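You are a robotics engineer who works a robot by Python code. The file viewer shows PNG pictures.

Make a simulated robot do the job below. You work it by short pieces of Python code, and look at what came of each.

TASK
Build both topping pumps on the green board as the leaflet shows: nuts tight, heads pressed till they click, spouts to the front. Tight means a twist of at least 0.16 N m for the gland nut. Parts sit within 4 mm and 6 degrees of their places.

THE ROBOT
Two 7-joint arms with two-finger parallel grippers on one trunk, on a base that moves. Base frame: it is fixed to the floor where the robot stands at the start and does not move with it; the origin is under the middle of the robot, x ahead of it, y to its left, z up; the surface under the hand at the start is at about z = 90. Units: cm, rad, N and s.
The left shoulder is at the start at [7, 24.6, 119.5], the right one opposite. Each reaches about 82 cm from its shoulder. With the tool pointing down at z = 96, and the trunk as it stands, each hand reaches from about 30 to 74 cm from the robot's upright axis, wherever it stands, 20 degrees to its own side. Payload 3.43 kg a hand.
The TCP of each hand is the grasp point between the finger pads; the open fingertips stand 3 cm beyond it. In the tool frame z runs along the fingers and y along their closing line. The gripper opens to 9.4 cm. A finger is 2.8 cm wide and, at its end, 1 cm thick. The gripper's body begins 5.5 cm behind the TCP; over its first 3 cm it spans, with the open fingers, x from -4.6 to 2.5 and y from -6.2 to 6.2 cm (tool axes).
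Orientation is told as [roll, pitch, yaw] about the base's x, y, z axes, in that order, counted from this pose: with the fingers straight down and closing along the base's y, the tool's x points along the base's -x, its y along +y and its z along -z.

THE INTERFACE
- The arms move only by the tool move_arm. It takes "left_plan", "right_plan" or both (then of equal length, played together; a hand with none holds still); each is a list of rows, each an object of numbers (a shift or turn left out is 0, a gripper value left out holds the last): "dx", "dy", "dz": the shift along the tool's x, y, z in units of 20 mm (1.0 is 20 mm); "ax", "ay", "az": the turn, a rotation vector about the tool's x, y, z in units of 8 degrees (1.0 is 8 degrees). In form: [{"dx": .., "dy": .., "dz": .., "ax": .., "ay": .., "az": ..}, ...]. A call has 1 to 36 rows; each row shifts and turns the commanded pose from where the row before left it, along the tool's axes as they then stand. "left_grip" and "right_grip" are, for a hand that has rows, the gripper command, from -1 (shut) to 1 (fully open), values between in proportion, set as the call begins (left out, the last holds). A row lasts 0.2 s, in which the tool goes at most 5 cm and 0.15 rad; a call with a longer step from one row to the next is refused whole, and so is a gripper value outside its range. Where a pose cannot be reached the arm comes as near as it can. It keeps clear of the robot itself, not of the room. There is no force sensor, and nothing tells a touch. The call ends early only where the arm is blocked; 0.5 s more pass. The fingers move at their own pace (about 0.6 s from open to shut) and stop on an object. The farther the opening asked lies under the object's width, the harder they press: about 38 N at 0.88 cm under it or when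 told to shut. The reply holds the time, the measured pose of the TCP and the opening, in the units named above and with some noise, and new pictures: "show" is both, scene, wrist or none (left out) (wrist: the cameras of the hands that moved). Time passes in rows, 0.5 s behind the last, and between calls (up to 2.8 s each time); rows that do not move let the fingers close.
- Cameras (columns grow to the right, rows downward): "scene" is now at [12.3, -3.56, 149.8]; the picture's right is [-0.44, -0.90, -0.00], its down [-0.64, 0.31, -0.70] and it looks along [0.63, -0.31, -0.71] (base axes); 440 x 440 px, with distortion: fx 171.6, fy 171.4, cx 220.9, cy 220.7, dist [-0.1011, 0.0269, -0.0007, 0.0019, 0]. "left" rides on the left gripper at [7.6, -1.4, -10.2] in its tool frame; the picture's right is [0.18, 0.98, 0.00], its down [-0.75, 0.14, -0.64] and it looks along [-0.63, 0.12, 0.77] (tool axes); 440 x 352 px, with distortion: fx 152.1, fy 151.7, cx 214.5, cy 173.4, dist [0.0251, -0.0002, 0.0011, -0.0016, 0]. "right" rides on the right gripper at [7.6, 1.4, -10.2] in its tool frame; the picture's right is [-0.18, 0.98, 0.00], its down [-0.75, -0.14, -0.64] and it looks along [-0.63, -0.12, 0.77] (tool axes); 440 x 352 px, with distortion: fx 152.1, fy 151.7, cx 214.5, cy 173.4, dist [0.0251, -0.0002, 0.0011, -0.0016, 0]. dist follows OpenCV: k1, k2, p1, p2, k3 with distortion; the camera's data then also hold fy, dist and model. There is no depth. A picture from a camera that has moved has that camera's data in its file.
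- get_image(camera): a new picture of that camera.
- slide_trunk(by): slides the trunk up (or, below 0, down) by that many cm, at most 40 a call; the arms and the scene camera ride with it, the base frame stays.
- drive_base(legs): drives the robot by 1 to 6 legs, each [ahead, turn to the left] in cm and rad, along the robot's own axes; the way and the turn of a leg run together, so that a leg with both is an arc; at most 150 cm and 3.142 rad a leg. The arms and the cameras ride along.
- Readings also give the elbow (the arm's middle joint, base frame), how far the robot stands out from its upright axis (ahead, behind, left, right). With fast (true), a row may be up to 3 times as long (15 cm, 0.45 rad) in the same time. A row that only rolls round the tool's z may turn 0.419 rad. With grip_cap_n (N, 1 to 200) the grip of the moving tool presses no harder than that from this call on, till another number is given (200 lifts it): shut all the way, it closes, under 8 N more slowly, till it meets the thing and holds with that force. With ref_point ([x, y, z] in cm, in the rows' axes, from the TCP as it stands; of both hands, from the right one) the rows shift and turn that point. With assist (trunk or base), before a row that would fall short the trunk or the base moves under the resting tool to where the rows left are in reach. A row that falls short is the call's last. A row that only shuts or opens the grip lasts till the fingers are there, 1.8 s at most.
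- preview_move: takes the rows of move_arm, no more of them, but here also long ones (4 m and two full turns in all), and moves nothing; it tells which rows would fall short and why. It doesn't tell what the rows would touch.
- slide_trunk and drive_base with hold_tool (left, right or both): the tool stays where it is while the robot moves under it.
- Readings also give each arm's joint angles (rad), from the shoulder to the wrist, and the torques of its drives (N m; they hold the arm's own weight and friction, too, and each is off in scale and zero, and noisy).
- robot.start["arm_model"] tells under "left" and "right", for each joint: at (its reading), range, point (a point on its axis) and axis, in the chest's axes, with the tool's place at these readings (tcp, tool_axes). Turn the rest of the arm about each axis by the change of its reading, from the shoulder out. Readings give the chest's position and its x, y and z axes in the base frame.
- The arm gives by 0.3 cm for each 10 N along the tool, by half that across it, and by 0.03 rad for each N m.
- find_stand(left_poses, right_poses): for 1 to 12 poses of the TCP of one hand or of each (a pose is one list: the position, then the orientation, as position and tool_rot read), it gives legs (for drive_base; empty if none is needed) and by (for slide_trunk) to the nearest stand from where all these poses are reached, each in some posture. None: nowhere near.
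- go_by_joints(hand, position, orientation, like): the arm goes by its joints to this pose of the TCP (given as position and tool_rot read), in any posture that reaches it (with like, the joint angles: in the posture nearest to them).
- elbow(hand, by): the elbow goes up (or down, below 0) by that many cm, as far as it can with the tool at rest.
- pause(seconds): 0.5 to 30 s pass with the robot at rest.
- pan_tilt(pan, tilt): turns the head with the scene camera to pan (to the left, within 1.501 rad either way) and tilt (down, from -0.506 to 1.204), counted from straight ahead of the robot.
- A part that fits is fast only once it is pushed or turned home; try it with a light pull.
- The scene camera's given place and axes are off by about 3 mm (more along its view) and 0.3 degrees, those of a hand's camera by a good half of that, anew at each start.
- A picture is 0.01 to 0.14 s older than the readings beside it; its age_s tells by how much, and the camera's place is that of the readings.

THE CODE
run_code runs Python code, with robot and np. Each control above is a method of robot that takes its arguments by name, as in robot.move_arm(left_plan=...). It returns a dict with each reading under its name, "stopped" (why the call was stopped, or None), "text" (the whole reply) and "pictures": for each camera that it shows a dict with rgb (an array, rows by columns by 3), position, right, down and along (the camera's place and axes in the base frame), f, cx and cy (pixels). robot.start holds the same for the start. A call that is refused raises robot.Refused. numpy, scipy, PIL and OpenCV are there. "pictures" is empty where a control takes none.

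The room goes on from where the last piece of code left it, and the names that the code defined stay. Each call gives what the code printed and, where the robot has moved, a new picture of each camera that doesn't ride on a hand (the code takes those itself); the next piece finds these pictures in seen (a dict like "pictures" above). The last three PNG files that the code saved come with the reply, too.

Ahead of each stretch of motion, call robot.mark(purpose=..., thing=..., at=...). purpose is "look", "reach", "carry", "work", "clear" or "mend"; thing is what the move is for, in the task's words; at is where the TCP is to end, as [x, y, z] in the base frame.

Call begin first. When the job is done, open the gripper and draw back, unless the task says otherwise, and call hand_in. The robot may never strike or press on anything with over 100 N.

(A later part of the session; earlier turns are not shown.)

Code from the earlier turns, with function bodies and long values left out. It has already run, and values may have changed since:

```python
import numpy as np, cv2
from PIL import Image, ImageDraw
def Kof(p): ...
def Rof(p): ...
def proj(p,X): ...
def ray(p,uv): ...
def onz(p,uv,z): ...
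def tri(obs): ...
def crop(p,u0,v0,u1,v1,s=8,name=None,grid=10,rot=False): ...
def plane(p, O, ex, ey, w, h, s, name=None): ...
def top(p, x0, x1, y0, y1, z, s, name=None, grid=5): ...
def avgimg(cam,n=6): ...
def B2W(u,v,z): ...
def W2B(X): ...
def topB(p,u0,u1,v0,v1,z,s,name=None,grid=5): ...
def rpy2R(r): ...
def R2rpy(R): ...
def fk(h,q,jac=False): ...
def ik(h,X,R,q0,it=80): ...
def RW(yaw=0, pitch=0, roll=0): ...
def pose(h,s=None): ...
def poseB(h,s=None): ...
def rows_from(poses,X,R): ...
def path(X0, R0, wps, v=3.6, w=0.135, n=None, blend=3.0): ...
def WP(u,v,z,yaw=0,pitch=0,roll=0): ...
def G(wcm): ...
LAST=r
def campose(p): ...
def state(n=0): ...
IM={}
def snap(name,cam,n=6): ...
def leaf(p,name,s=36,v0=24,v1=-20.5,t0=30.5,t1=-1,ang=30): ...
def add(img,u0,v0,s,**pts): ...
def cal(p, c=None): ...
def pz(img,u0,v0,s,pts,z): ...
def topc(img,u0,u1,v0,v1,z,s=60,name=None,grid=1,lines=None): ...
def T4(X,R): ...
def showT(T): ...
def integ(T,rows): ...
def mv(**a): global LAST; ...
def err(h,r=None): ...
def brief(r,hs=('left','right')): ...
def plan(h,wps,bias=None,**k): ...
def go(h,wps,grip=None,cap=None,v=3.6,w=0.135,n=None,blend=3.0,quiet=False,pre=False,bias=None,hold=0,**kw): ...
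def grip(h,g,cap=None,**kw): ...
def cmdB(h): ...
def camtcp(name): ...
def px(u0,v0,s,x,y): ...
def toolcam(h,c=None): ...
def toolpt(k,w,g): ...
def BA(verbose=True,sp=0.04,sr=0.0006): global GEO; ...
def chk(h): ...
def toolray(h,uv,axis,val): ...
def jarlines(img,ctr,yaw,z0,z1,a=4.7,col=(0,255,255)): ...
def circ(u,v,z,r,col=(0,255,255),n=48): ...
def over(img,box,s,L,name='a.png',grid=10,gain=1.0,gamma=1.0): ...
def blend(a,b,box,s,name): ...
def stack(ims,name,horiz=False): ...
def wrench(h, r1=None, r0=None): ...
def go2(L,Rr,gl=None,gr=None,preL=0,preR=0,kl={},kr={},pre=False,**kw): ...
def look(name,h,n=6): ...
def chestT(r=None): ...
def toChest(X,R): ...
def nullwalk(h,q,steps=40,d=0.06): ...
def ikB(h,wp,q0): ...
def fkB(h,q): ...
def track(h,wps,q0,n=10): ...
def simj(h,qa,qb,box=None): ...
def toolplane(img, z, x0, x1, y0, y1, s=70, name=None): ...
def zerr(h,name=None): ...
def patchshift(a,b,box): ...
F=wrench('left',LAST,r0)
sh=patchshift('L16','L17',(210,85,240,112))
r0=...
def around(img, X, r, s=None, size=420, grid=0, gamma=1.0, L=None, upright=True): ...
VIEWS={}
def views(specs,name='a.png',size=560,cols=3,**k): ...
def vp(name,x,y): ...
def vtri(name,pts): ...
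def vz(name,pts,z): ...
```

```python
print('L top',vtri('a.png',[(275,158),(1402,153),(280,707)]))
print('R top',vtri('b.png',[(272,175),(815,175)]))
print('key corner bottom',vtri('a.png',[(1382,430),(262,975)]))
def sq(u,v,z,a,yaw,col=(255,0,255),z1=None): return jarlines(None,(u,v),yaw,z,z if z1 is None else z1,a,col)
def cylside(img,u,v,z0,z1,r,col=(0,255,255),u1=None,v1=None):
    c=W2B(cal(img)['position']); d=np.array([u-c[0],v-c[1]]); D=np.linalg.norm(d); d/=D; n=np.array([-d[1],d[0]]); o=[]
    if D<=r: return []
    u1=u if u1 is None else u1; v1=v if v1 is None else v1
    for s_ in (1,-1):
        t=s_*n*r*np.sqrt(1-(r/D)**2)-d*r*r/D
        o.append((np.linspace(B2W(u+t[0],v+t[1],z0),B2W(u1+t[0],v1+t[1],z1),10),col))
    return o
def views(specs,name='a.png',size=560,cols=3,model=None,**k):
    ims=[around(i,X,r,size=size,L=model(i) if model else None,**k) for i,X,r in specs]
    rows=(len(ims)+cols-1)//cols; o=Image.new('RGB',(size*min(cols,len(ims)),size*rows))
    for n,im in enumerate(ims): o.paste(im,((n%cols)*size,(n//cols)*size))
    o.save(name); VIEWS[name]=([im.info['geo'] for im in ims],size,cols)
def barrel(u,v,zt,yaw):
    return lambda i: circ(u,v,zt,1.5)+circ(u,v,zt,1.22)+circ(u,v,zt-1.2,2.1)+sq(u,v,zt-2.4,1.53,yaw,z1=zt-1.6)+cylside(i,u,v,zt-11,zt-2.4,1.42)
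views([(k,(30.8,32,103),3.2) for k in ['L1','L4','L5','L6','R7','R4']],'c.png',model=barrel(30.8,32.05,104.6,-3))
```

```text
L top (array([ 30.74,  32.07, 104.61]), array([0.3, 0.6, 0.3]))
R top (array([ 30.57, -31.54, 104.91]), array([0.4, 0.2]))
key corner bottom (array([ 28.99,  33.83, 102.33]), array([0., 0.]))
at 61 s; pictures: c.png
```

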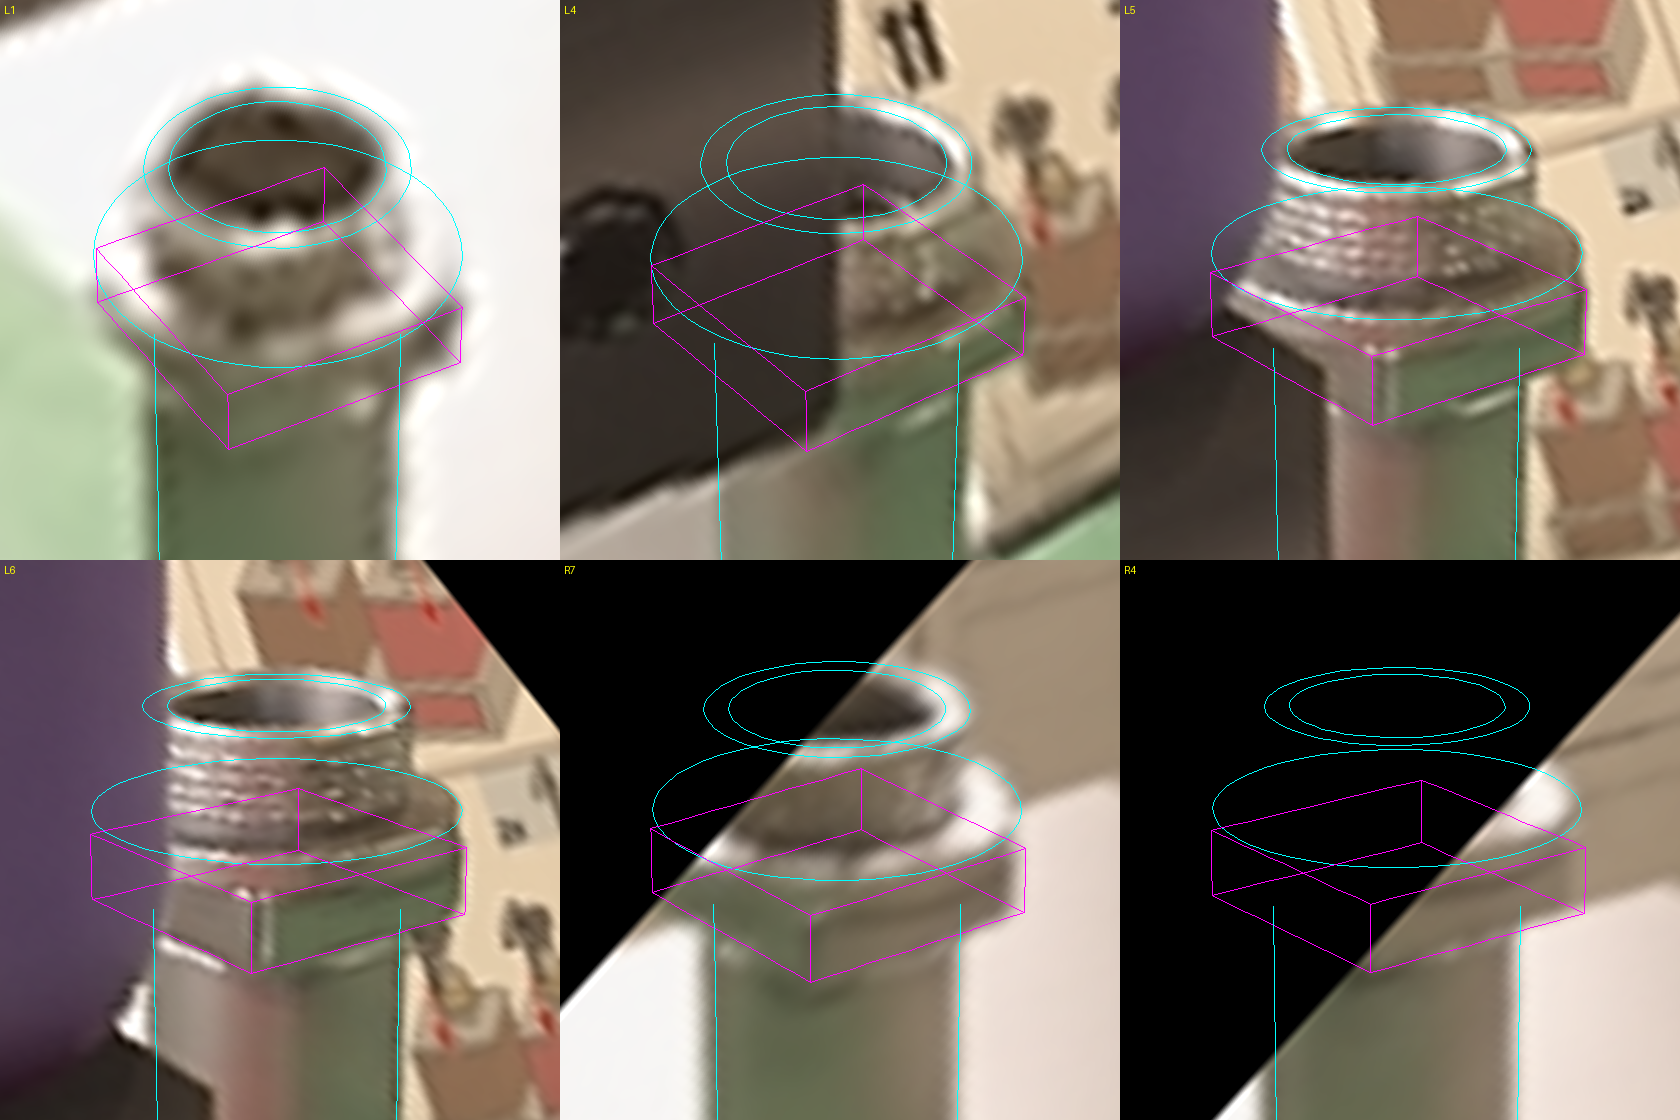

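```python
robot.mark(purpose="reach",thing="right lid",at=B2W(14.3,-25.93,95.75).tolist())
grip('right',-1,cap=30)
look('R10','right')
toolplane('R10',camtcp('R10')[0][2]-92.58,-5,8,-6,6,80,'b.png')
```

```text
right [ 14.36 -25.88  95.74] [-170.91    0.1     0.13] w 4.29 | meas-cmd [ 0.06  0.05 -0.01] [ 0.13 -0.09 -0.21] | q [ 2.08  1.03  0.84  2.   -1.03 -1.44 -2.03]
R10 cam-tcp [ 14.28 -25.76  95.88] [-170.85    0.07    0.16] cam-cmd [-0.02  0.17  0.13] [-0.15  0.07  0.16]
at 62 s; pictures: scene, b.png
```

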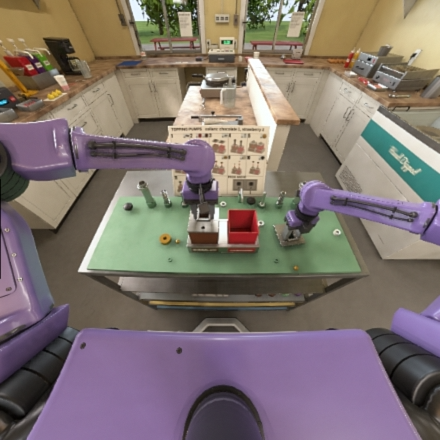

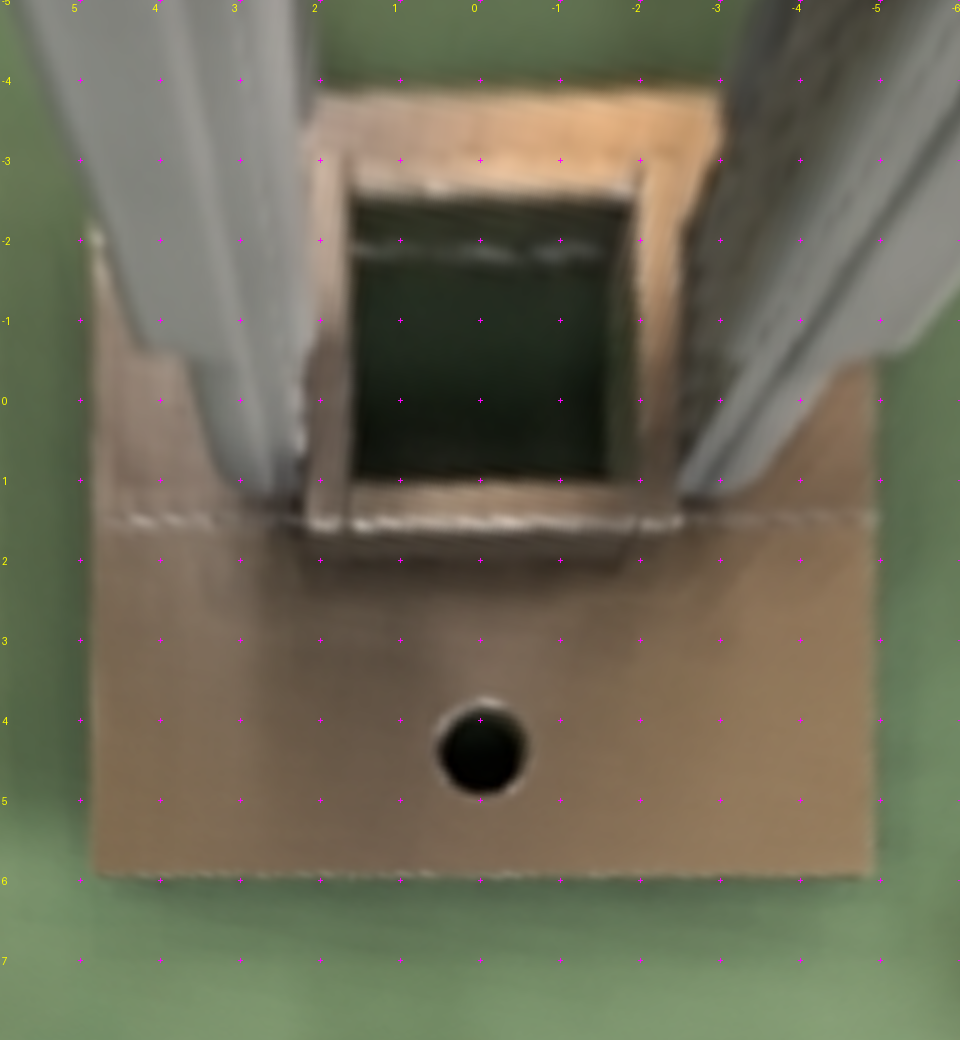

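```python
robot.mark(purpose="carry",thing="right lid (left hand clears the left lid and goes to its barrel)",at=B2W(14.9,-6.4,106.9).tolist())
Lw=[WP(15.0,6.45,106.85,0.25),WP(15.2,6.8,111,0.25),WP(30.78,32.05,110,0)]
Rw=[WP(14.3,-25.8,99,189.3),WP(14.5,-21,110,90),WP(14.9,-6.4,110.3,0.25),WP(14.9,-6.4,108.6,0.25)]
go2(Lw,Rw,gl=G(5.6),preL=1,kl=dict(v=2.5,blend=2),kr=dict(w=0.14,blend=2))
look('L19','left'); look('R11','right'); snap('S9','scene')
z=camtcp('R11')[0][2]
a=topc('R11',7,12,-13,3,103.3,100); b=topc('R11',7,12,-13,3,z-3.22,100); stack([a,b],'a.png')
print(patchshift('R10','R11',(190,85,220,112)))
crop(IM['L19'],0,0,440,240,4,'b.png',grid=20)
crop(IM['R11'],0,0,440,260,4,'c.png',grid=20)
```

```text
left [ 30.84  31.89 109.81] [ 0.19 -0.11 -0.  ] w 5.66 | meas-cmd [ 0.06 -0.16 -0.19] [-0.    0.11  0.19] | q [ 2.12  0.57  0.82  1.08 -0.43 -1.75  0.83]
right [ 15.14  -6.45 108.75] [ 0.36 -0.11 -0.  ] w 4.22 | meas-cmd [ 0.24 -0.05  0.15] [-0.    0.11  0.11] | q [ 2.66  0.05  0.55  1.78 -0.03 -1.16  0.99]
L19 cam-tcp [ 30.81  32.03 109.91] [ 0.14 -0.14  0.16] cam-cmd [ 0.03 -0.02 -0.09] [ 0.14 -0.14  0.16]
R11 cam-tcp [ 15.01  -6.32 108.73] [ 0.35 -0.04 -0.09] cam-cmd [0.11 0.08 0.13] [ 0.1  -0.04 -0.09]
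(array([0.68, 0.39], dtype=float32), 0.878)
at 68 s; pictures: scene, a.png, b.png, c.png
```

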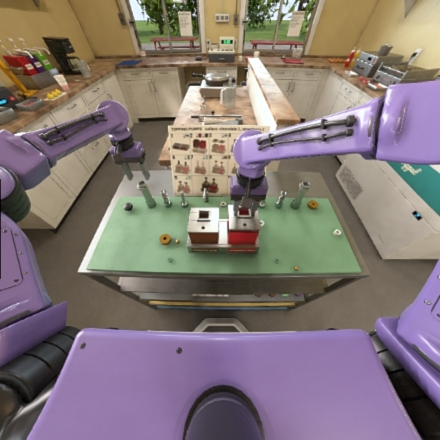

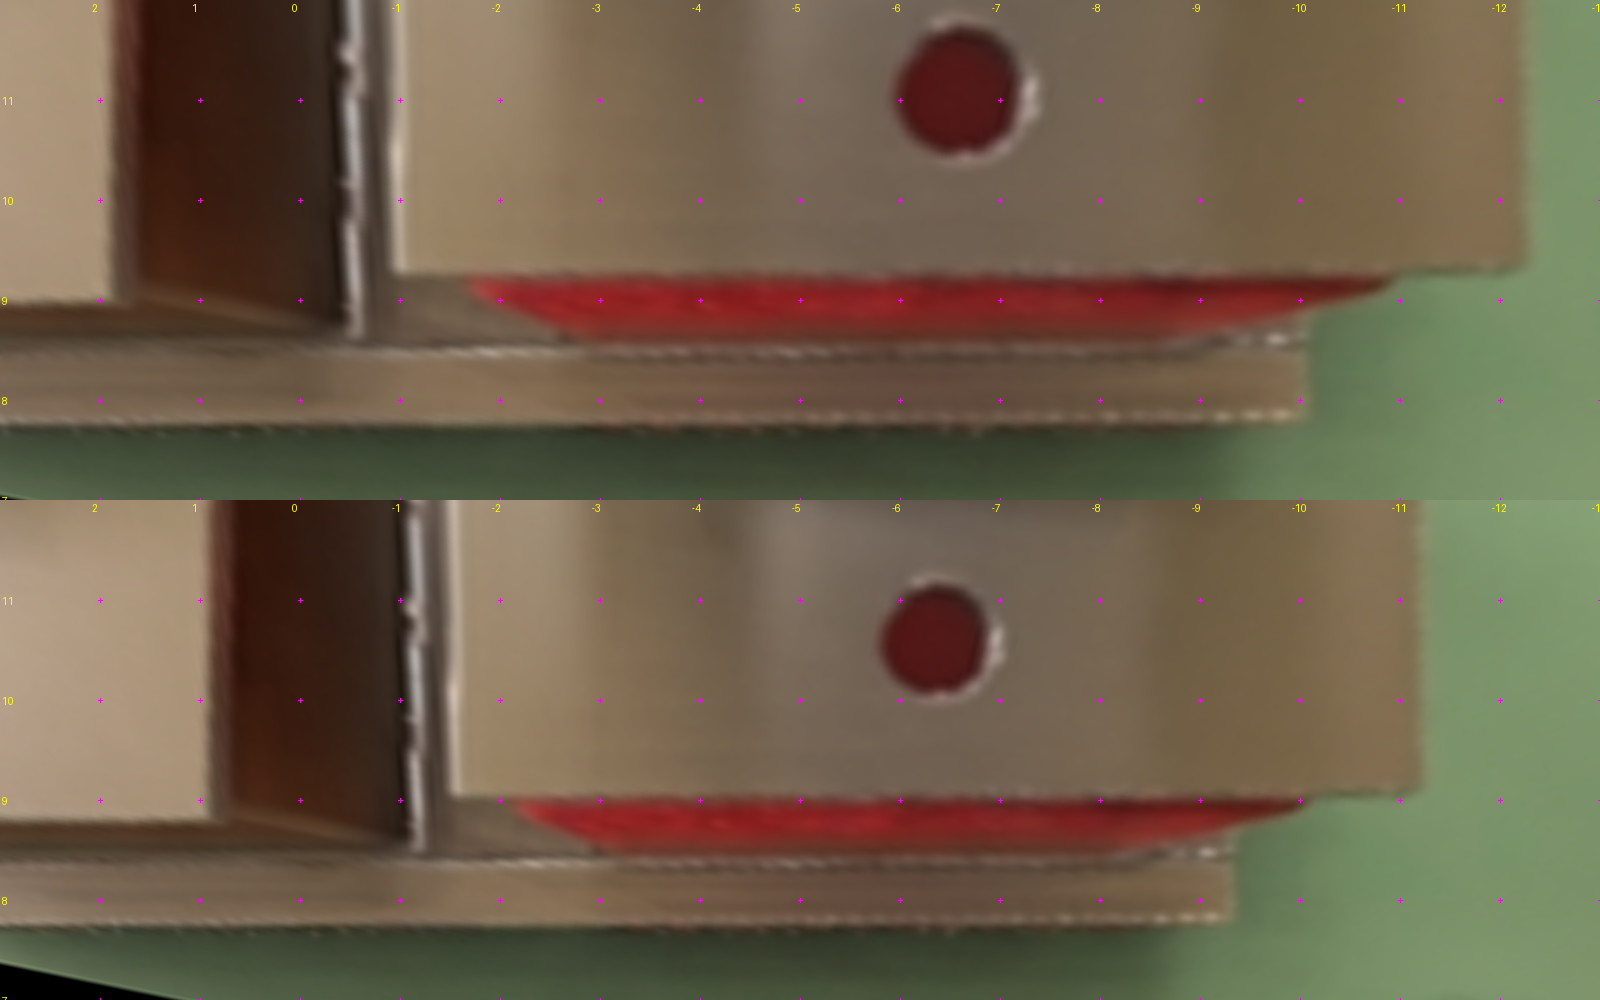

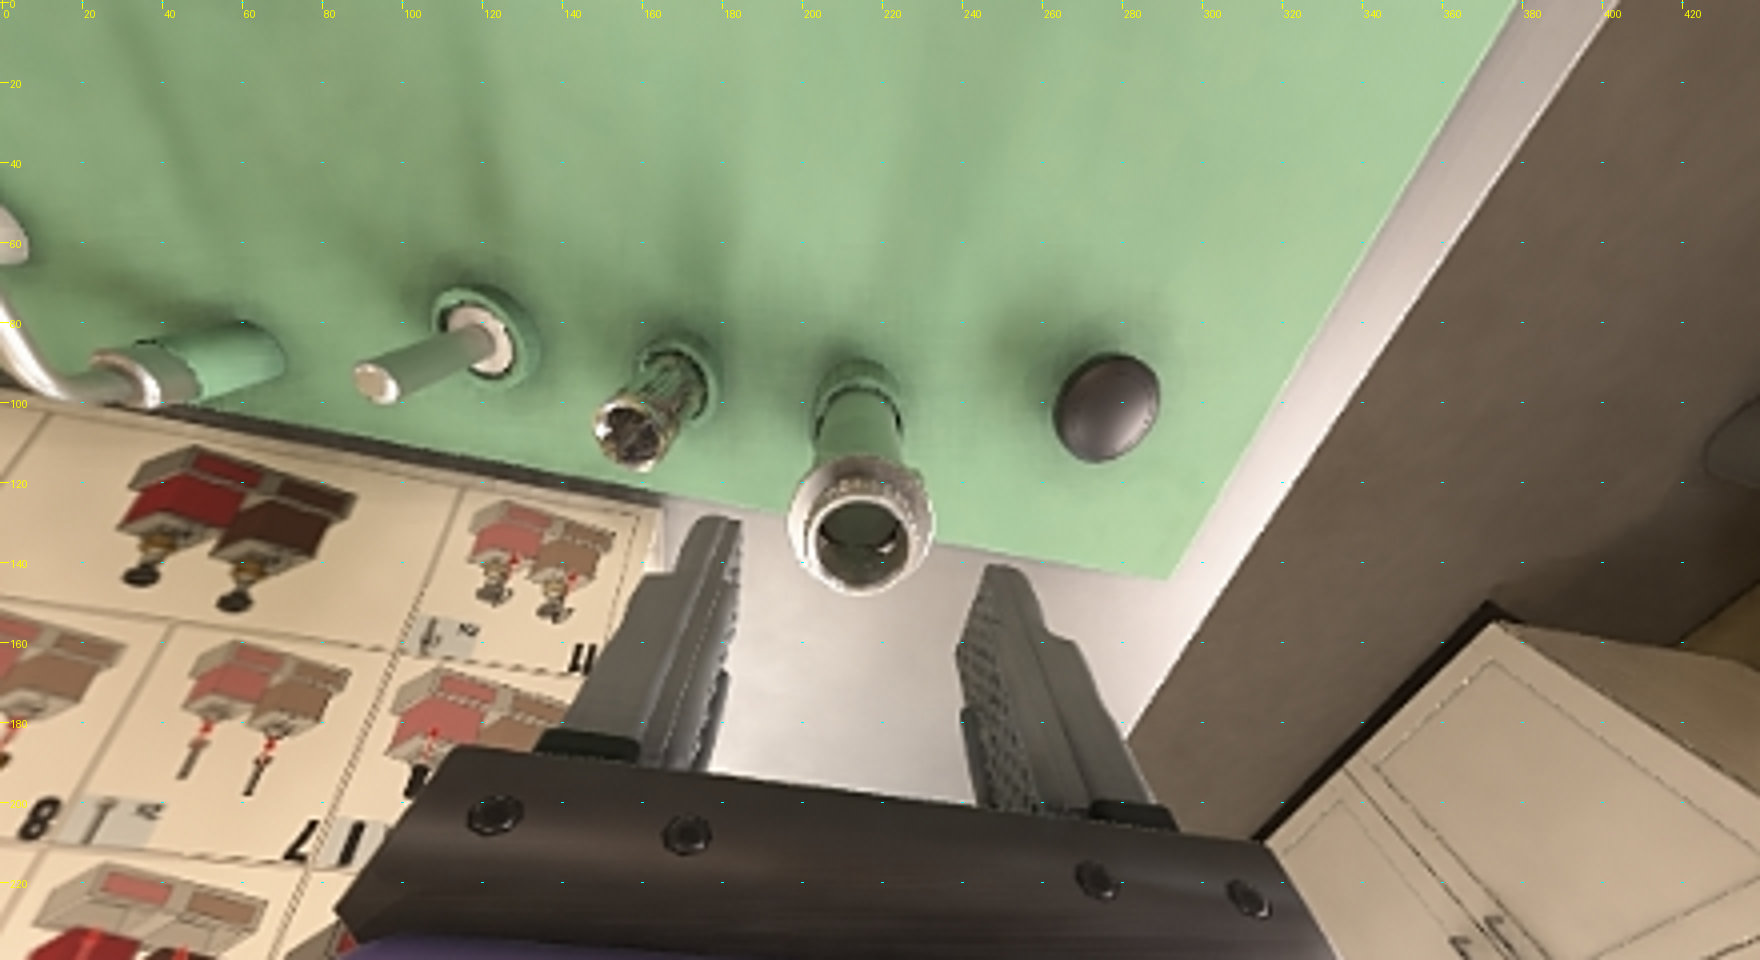

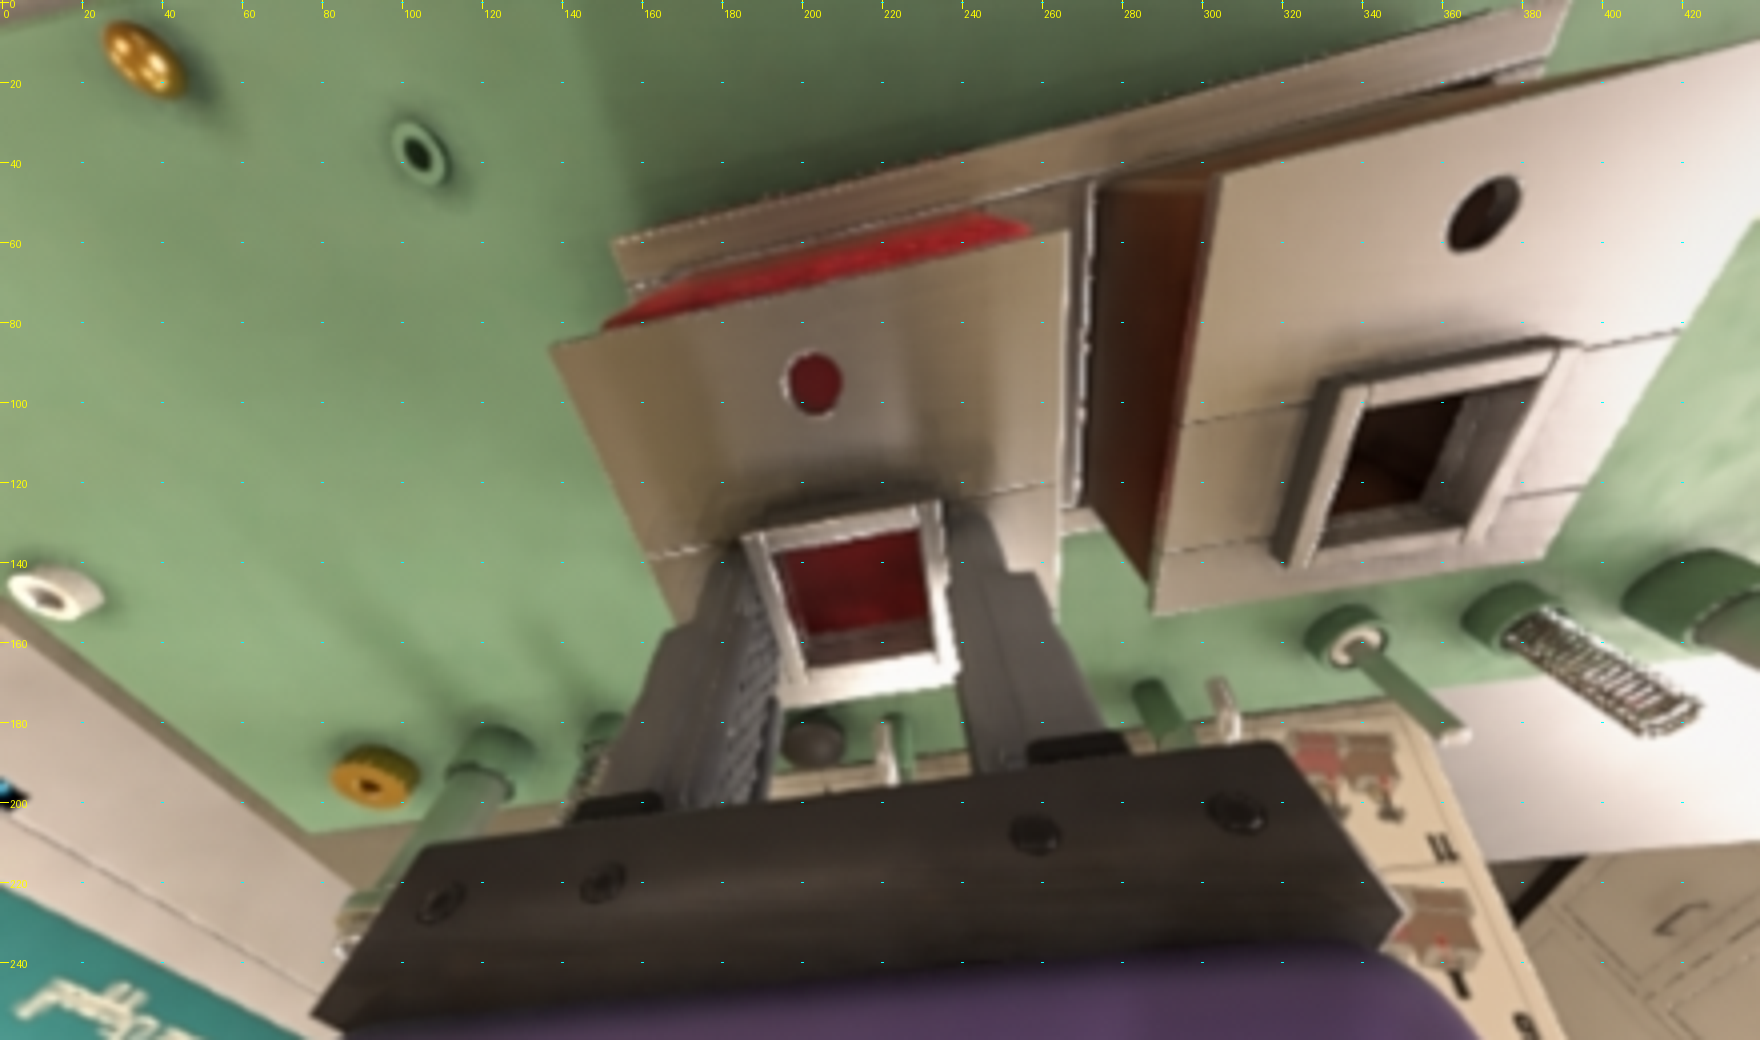

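```python
r0=LAST
go('right',[WP(14.88,-6.37,107.4,0.25)],n=3)
look('R12','right'); F=wrench('right',LAST,r0); sh=patchshift('R11','R12',(190,85,220,112)); print(F,sh)
if F[0][2]<5 and abs(sh[0]).max()<0.5:
    r0=LAST
    go('right',[WP(14.88,-6.37,106.6,0.25)],n=3)
    look('R13','right'); print(wrench('right',LAST,r0),patchshift('R11','R13',(190,85,220,112)))
    blend('R11','R13',(100,30,440,200),5,'b.png')
else: blend('R11','R12',(100,30,440,200),5,'b.png')
views([('L19',(30.8,32.05,103.5),3.2),('L19',(30.8,32.05,97),5)],'a.png',size=800,model=barrel(30.8,32.05,104.6,0))
```

```text
right [ 14.87  -6.31 107.45] [ 0.42 -0.11 -0.  ] w 4.22 | meas-cmd [-0.01  0.06  0.05] [-0.    0.11  0.17] | q [ 2.64  0.04  0.54  1.8  -0.05 -1.12  0.98]
R12 cam-tcp [ 14.85  -6.31 107.53] [ 0.36 -0.09 -0.03] cam-cmd [-0.03  0.06  0.13] [ 0.11 -0.09 -0.03]
(array([1.7, 0. , 0.2]), array([-0.01,  0.34, -0.  ])) (array([-0.06, -0.02], dtype=float32), 0.999)
right [ 14.89  -6.23 107.09] [ 0.42  0.   -0.11] w 4.22 | meas-cmd [0.01 0.14 0.49] [-0.11 -0.    0.17] | q [ 2.63  0.04  0.54  1.8  -0.06 -1.1   0.98]
R13 cam-tcp [ 14.84  -6.33 107.09] [ 0.42 -0.05 -0.13] cam-cmd [-0.04  0.04  0.49] [ 0.17 -0.05 -0.13]
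(array([ 1.8, -0.3,  6.6]), array([-0.1 , -0.14,  0.01])) (array([-0.  , -0.03], dtype=float32), 0.998)
at 70 s; pictures: scene, b.png, a.png
```

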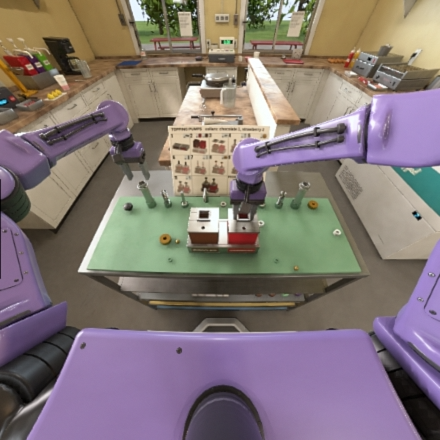

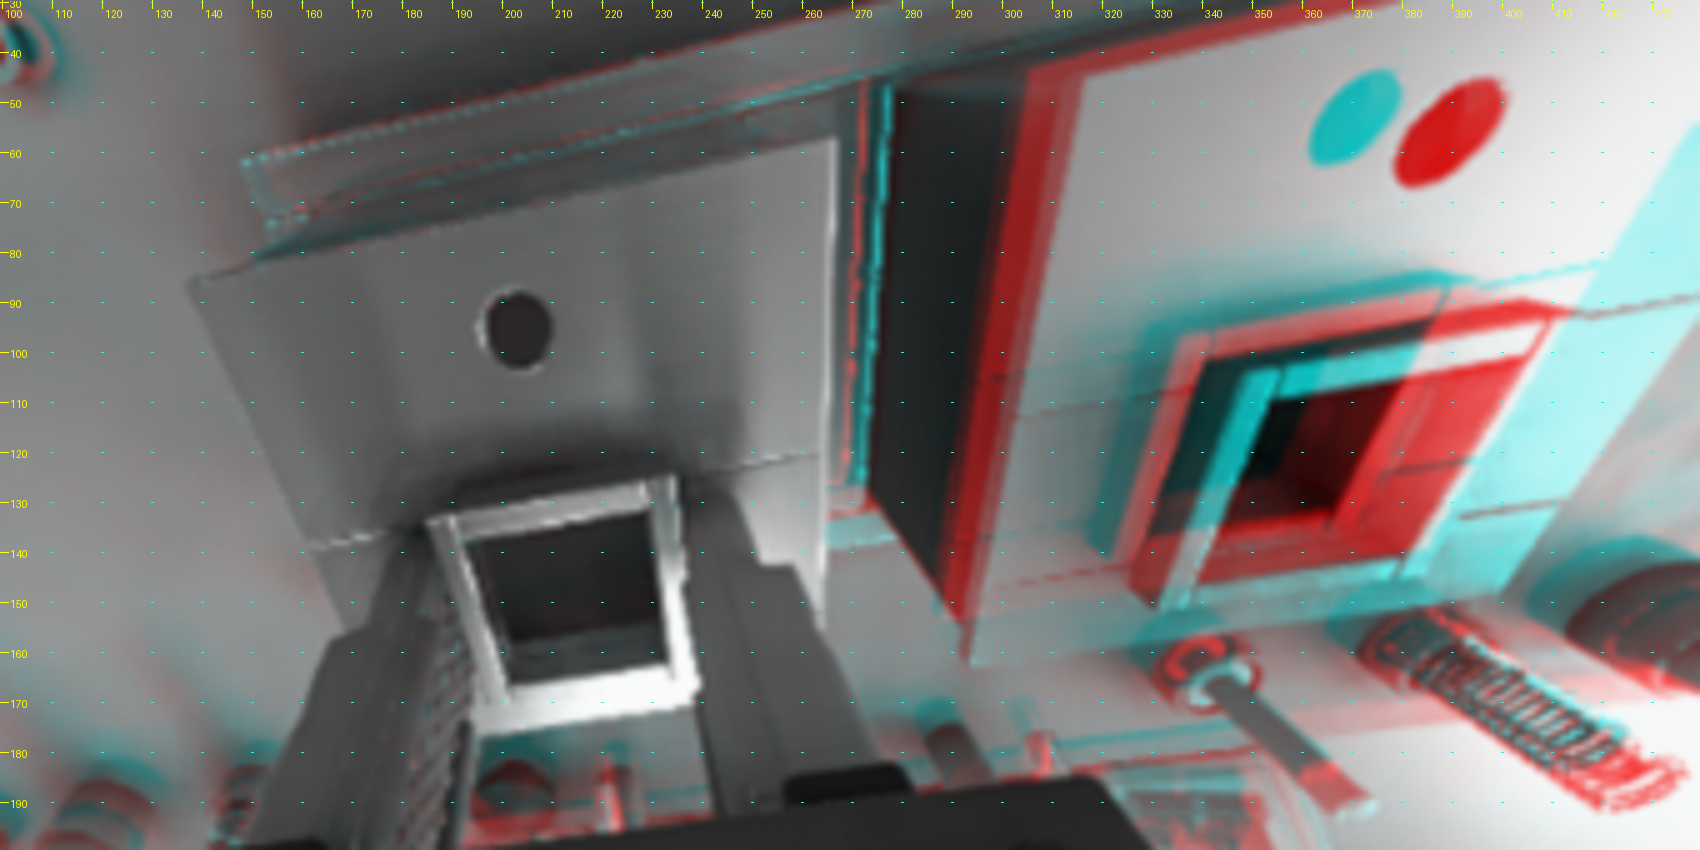

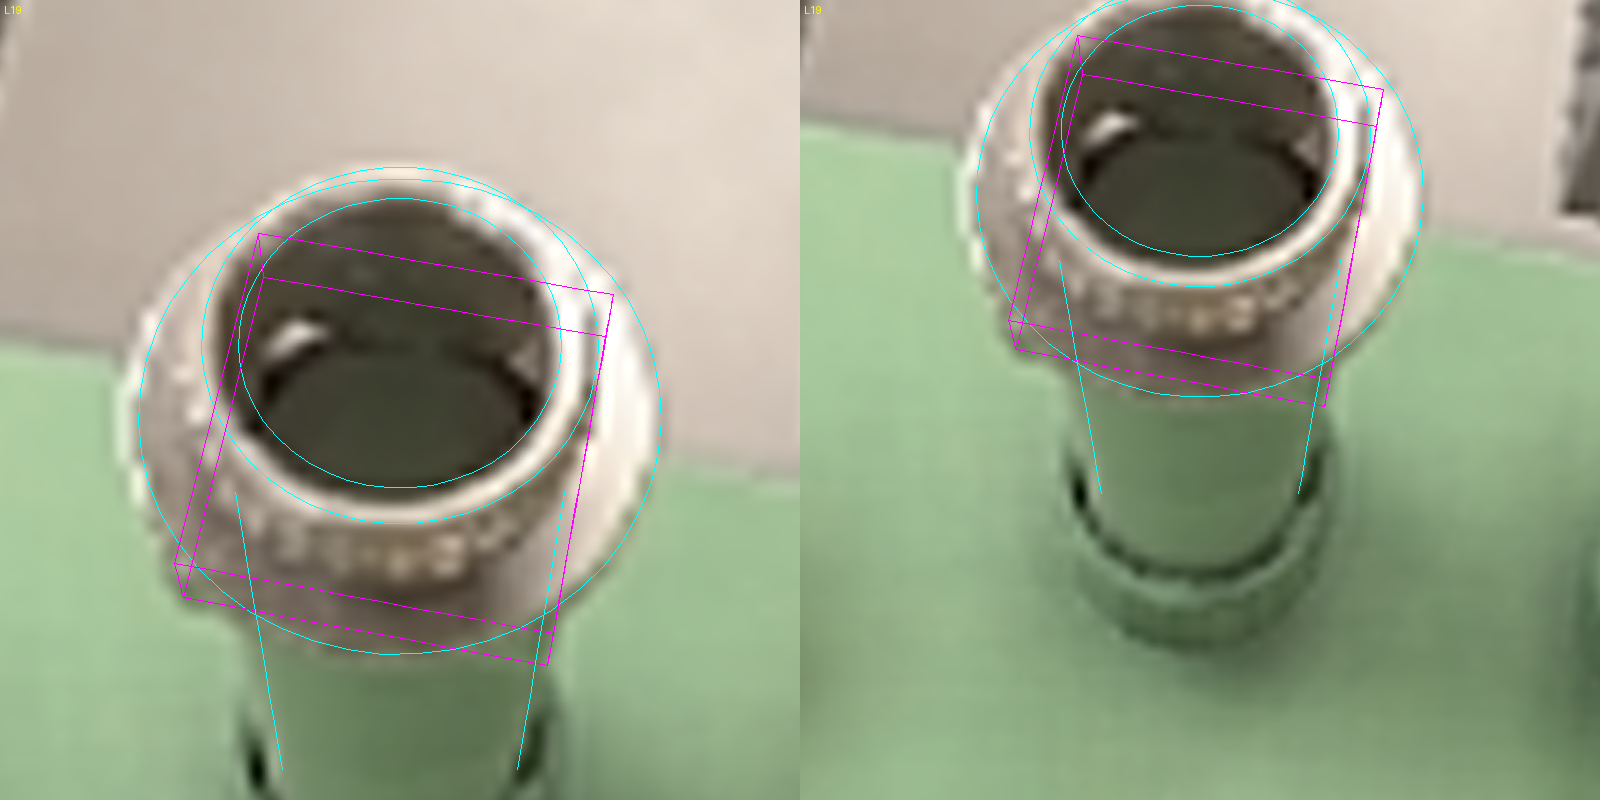

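```python
robot.mark(purpose="reach",thing="barrels",at=B2W(30.76,32.13,106.6).tolist())
Rw=[WP(14.88,-6.37,107.0,0.25),WP(15.1,-6.7,111,0.25),WP(30.7,-31.85,110,0)]
Lw=[WP(30.76,32.13,106.6,0)]
go2(Lw,Rw,gr=G(5.6),preR=1,kl=dict(v=1.0),kr=dict(v=3,blend=2))
look('L20','left'); look('R14','right'); snap('S10','scene')
views([('L20',(30.78,32.12,103.5),4),('R14',(30.7,-31.85,103.5),3.2)],'a.png',size=800,model=lambda i: barrel(30.78,32.12,104.6,0)(i) if i[0]=='L' else barrel(30.7,-31.85,104.6,0)(i))
crop(IM['R14'],0,0,440,240,4,'b.png',grid=20)
views([(k,(30.7,-31.85,103),3.2) for k in ['L1','R11','R13']],'c.png',model=barrel(30.7,-31.85,104.6,0))
```

```text
left [ 30.72  32.17 106.46] [ 0.19 -0.    0.  ] w 5.66 | meas-cmd [-0.04  0.04 -0.14] [0.   0.   0.19] | q [ 2.07  0.6   0.84  1.11 -0.5  -1.67  0.81]
right [ 30.8  -31.8  110.15] [-0.04 -0.11  0.11] w 5.64 | meas-cmd [0.1  0.05 0.15] [ 0.11  0.11 -0.04] | q [ 2.31  0.38  0.32  1.1  -0.05 -1.54  0.56]
L20 cam-tcp [ 30.75  32.22 106.51] [ 0.17 -0.14  0.06] cam-cmd [-0.01  0.09 -0.09] [ 0.17 -0.14  0.06]
R14 cam-tcp [ 30.6  -31.76 110.13] [-0.09 -0.16  0.07] cam-cmd [-0.1   0.09  0.13] [-0.09 -0.16  0.07]
at 73 s; pictures: scene, a.png, b.png, c.png
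```

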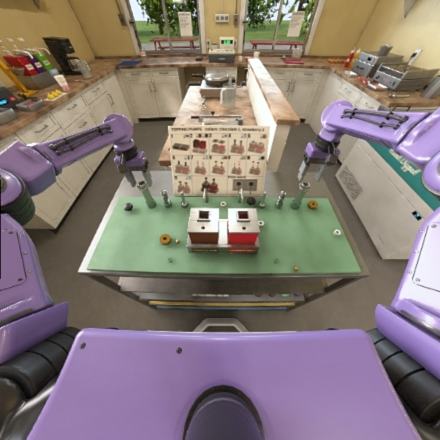

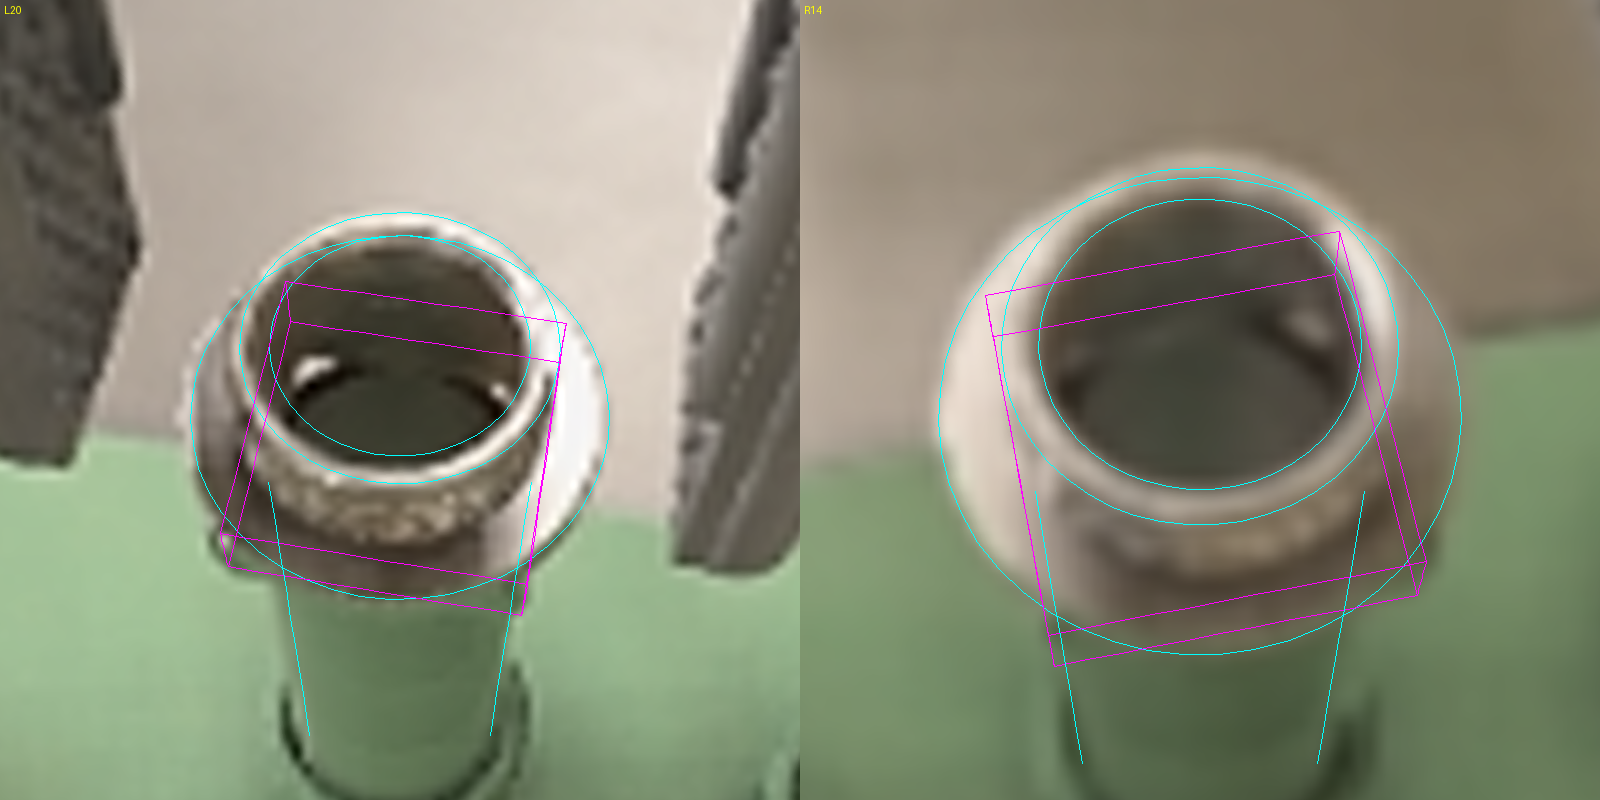

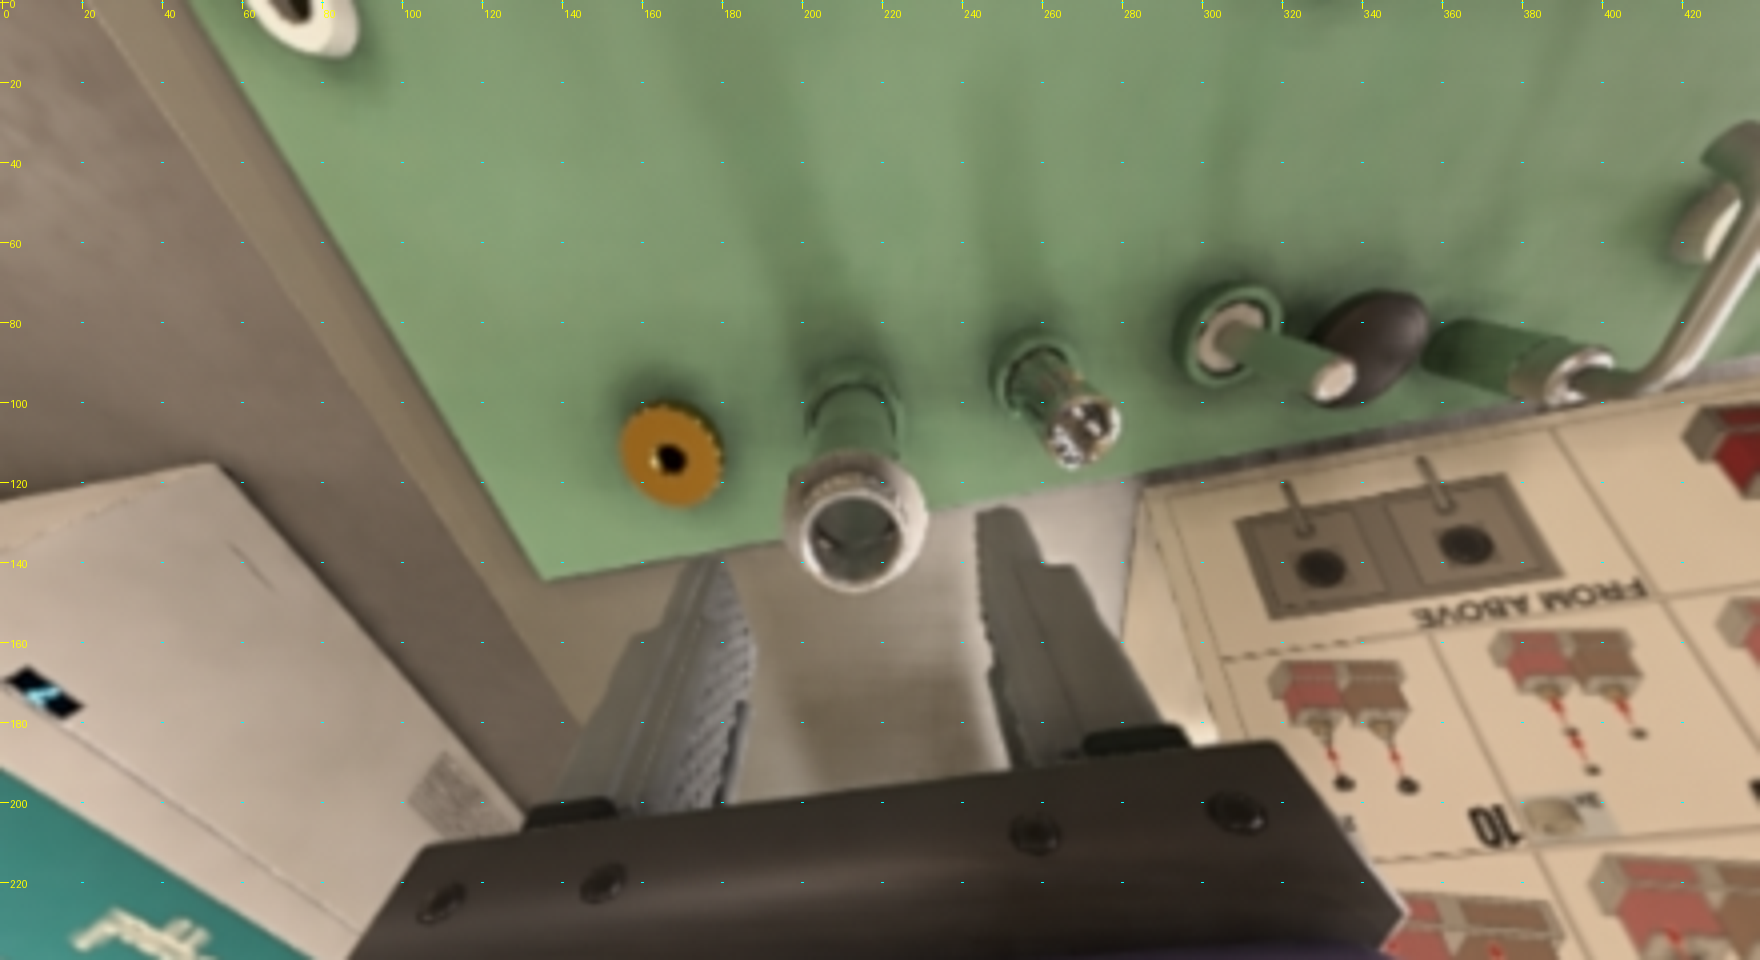

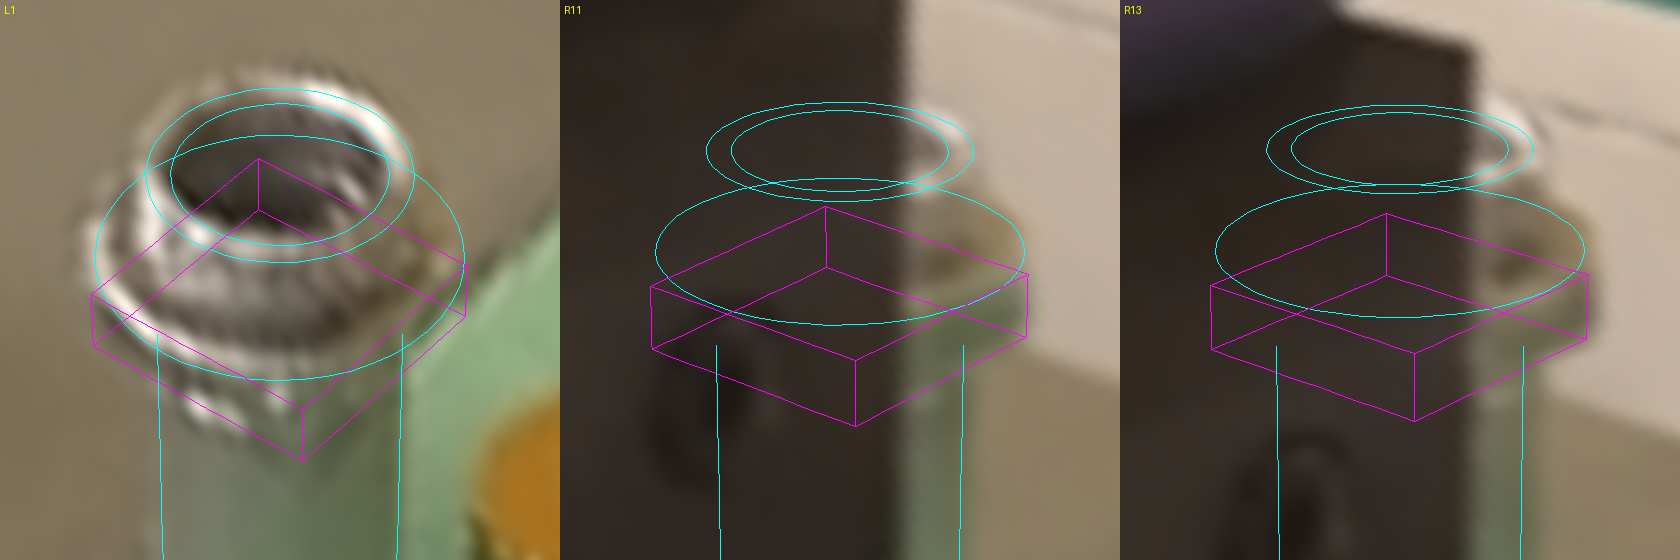

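```python
grip('left',-1,cap=30)
look('L21','left')
robot.mark(purpose="carry",thing="left barrel",at=B2W(15.05,6.5,108.3).tolist())
Lw=[WP(30.76,32.13,112,0),WP(19,15,121.5,0.1),WP(15.05,6.48,122,0.1),WP(15.05,6.48,120.9,0.1)]
Rw=[WP(30.8,-31.92,106.5,0)]
go2(Lw,Rw,kl=dict(v=3.0,blend=2),kr=dict(v=1.0))
look('L22','left'); look('R15','right'); snap('S11','scene')
blend('L21','L22',(150,50,290,200),7,'b.png')
crop(IM['L22'],150,50,290,200,8,'a.png')
views([('R15',(30.7,-31.85,103.5),4)],'c.png',size=800,model=barrel(*camtcp('R15')[0][:2],104.6,0))
```

```text
left [ 30.75  32.19 106.43] [ 0.13 -0.11 -0.  ] w 3.02 | meas-cmd [-0.01  0.06 -0.17] [-0.    0.11  0.13] | q [ 2.07  0.6   0.84  1.11 -0.5  -1.67  0.81]
L21 cam-tcp [ 30.78  32.24 106.49] [ 0.16 -0.2   0.05] cam-cmd [ 0.02  0.11 -0.11] [ 0.16 -0.2   0.05]
left [ 14.92   6.59 120.87] [ 0.13 -0.11 -0.  ] w 3.02 | meas-cmd [-0.13  0.11 -0.03] [-0.    0.11  0.03] | q [ 2.54  0.31  0.96  1.58 -0.13 -1.74  1.44]
right [ 30.92 -31.94 106.54] [-0.04 -0.    0.  ] w 5.64 | meas-cmd [ 0.12 -0.02  0.04] [-0.    0.   -0.04] | q [ 2.26  0.38  0.31  1.12 -0.09 -1.45  0.52]
L22 cam-tcp [ 15.1    6.54 120.96] [0.09 0.02 0.14] cam-cmd [0.05 0.06 0.06] [-0.01  0.02  0.14]
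R15 cam-tcp [ 30.79 -31.76 106.44] [-0.03 -0.24  0.03] cam-cmd [-0.01  0.16 -0.06] [-0.03 -0.24  0.03]
at 78 s; pictures: scene, b.png, a.png, c.png
```

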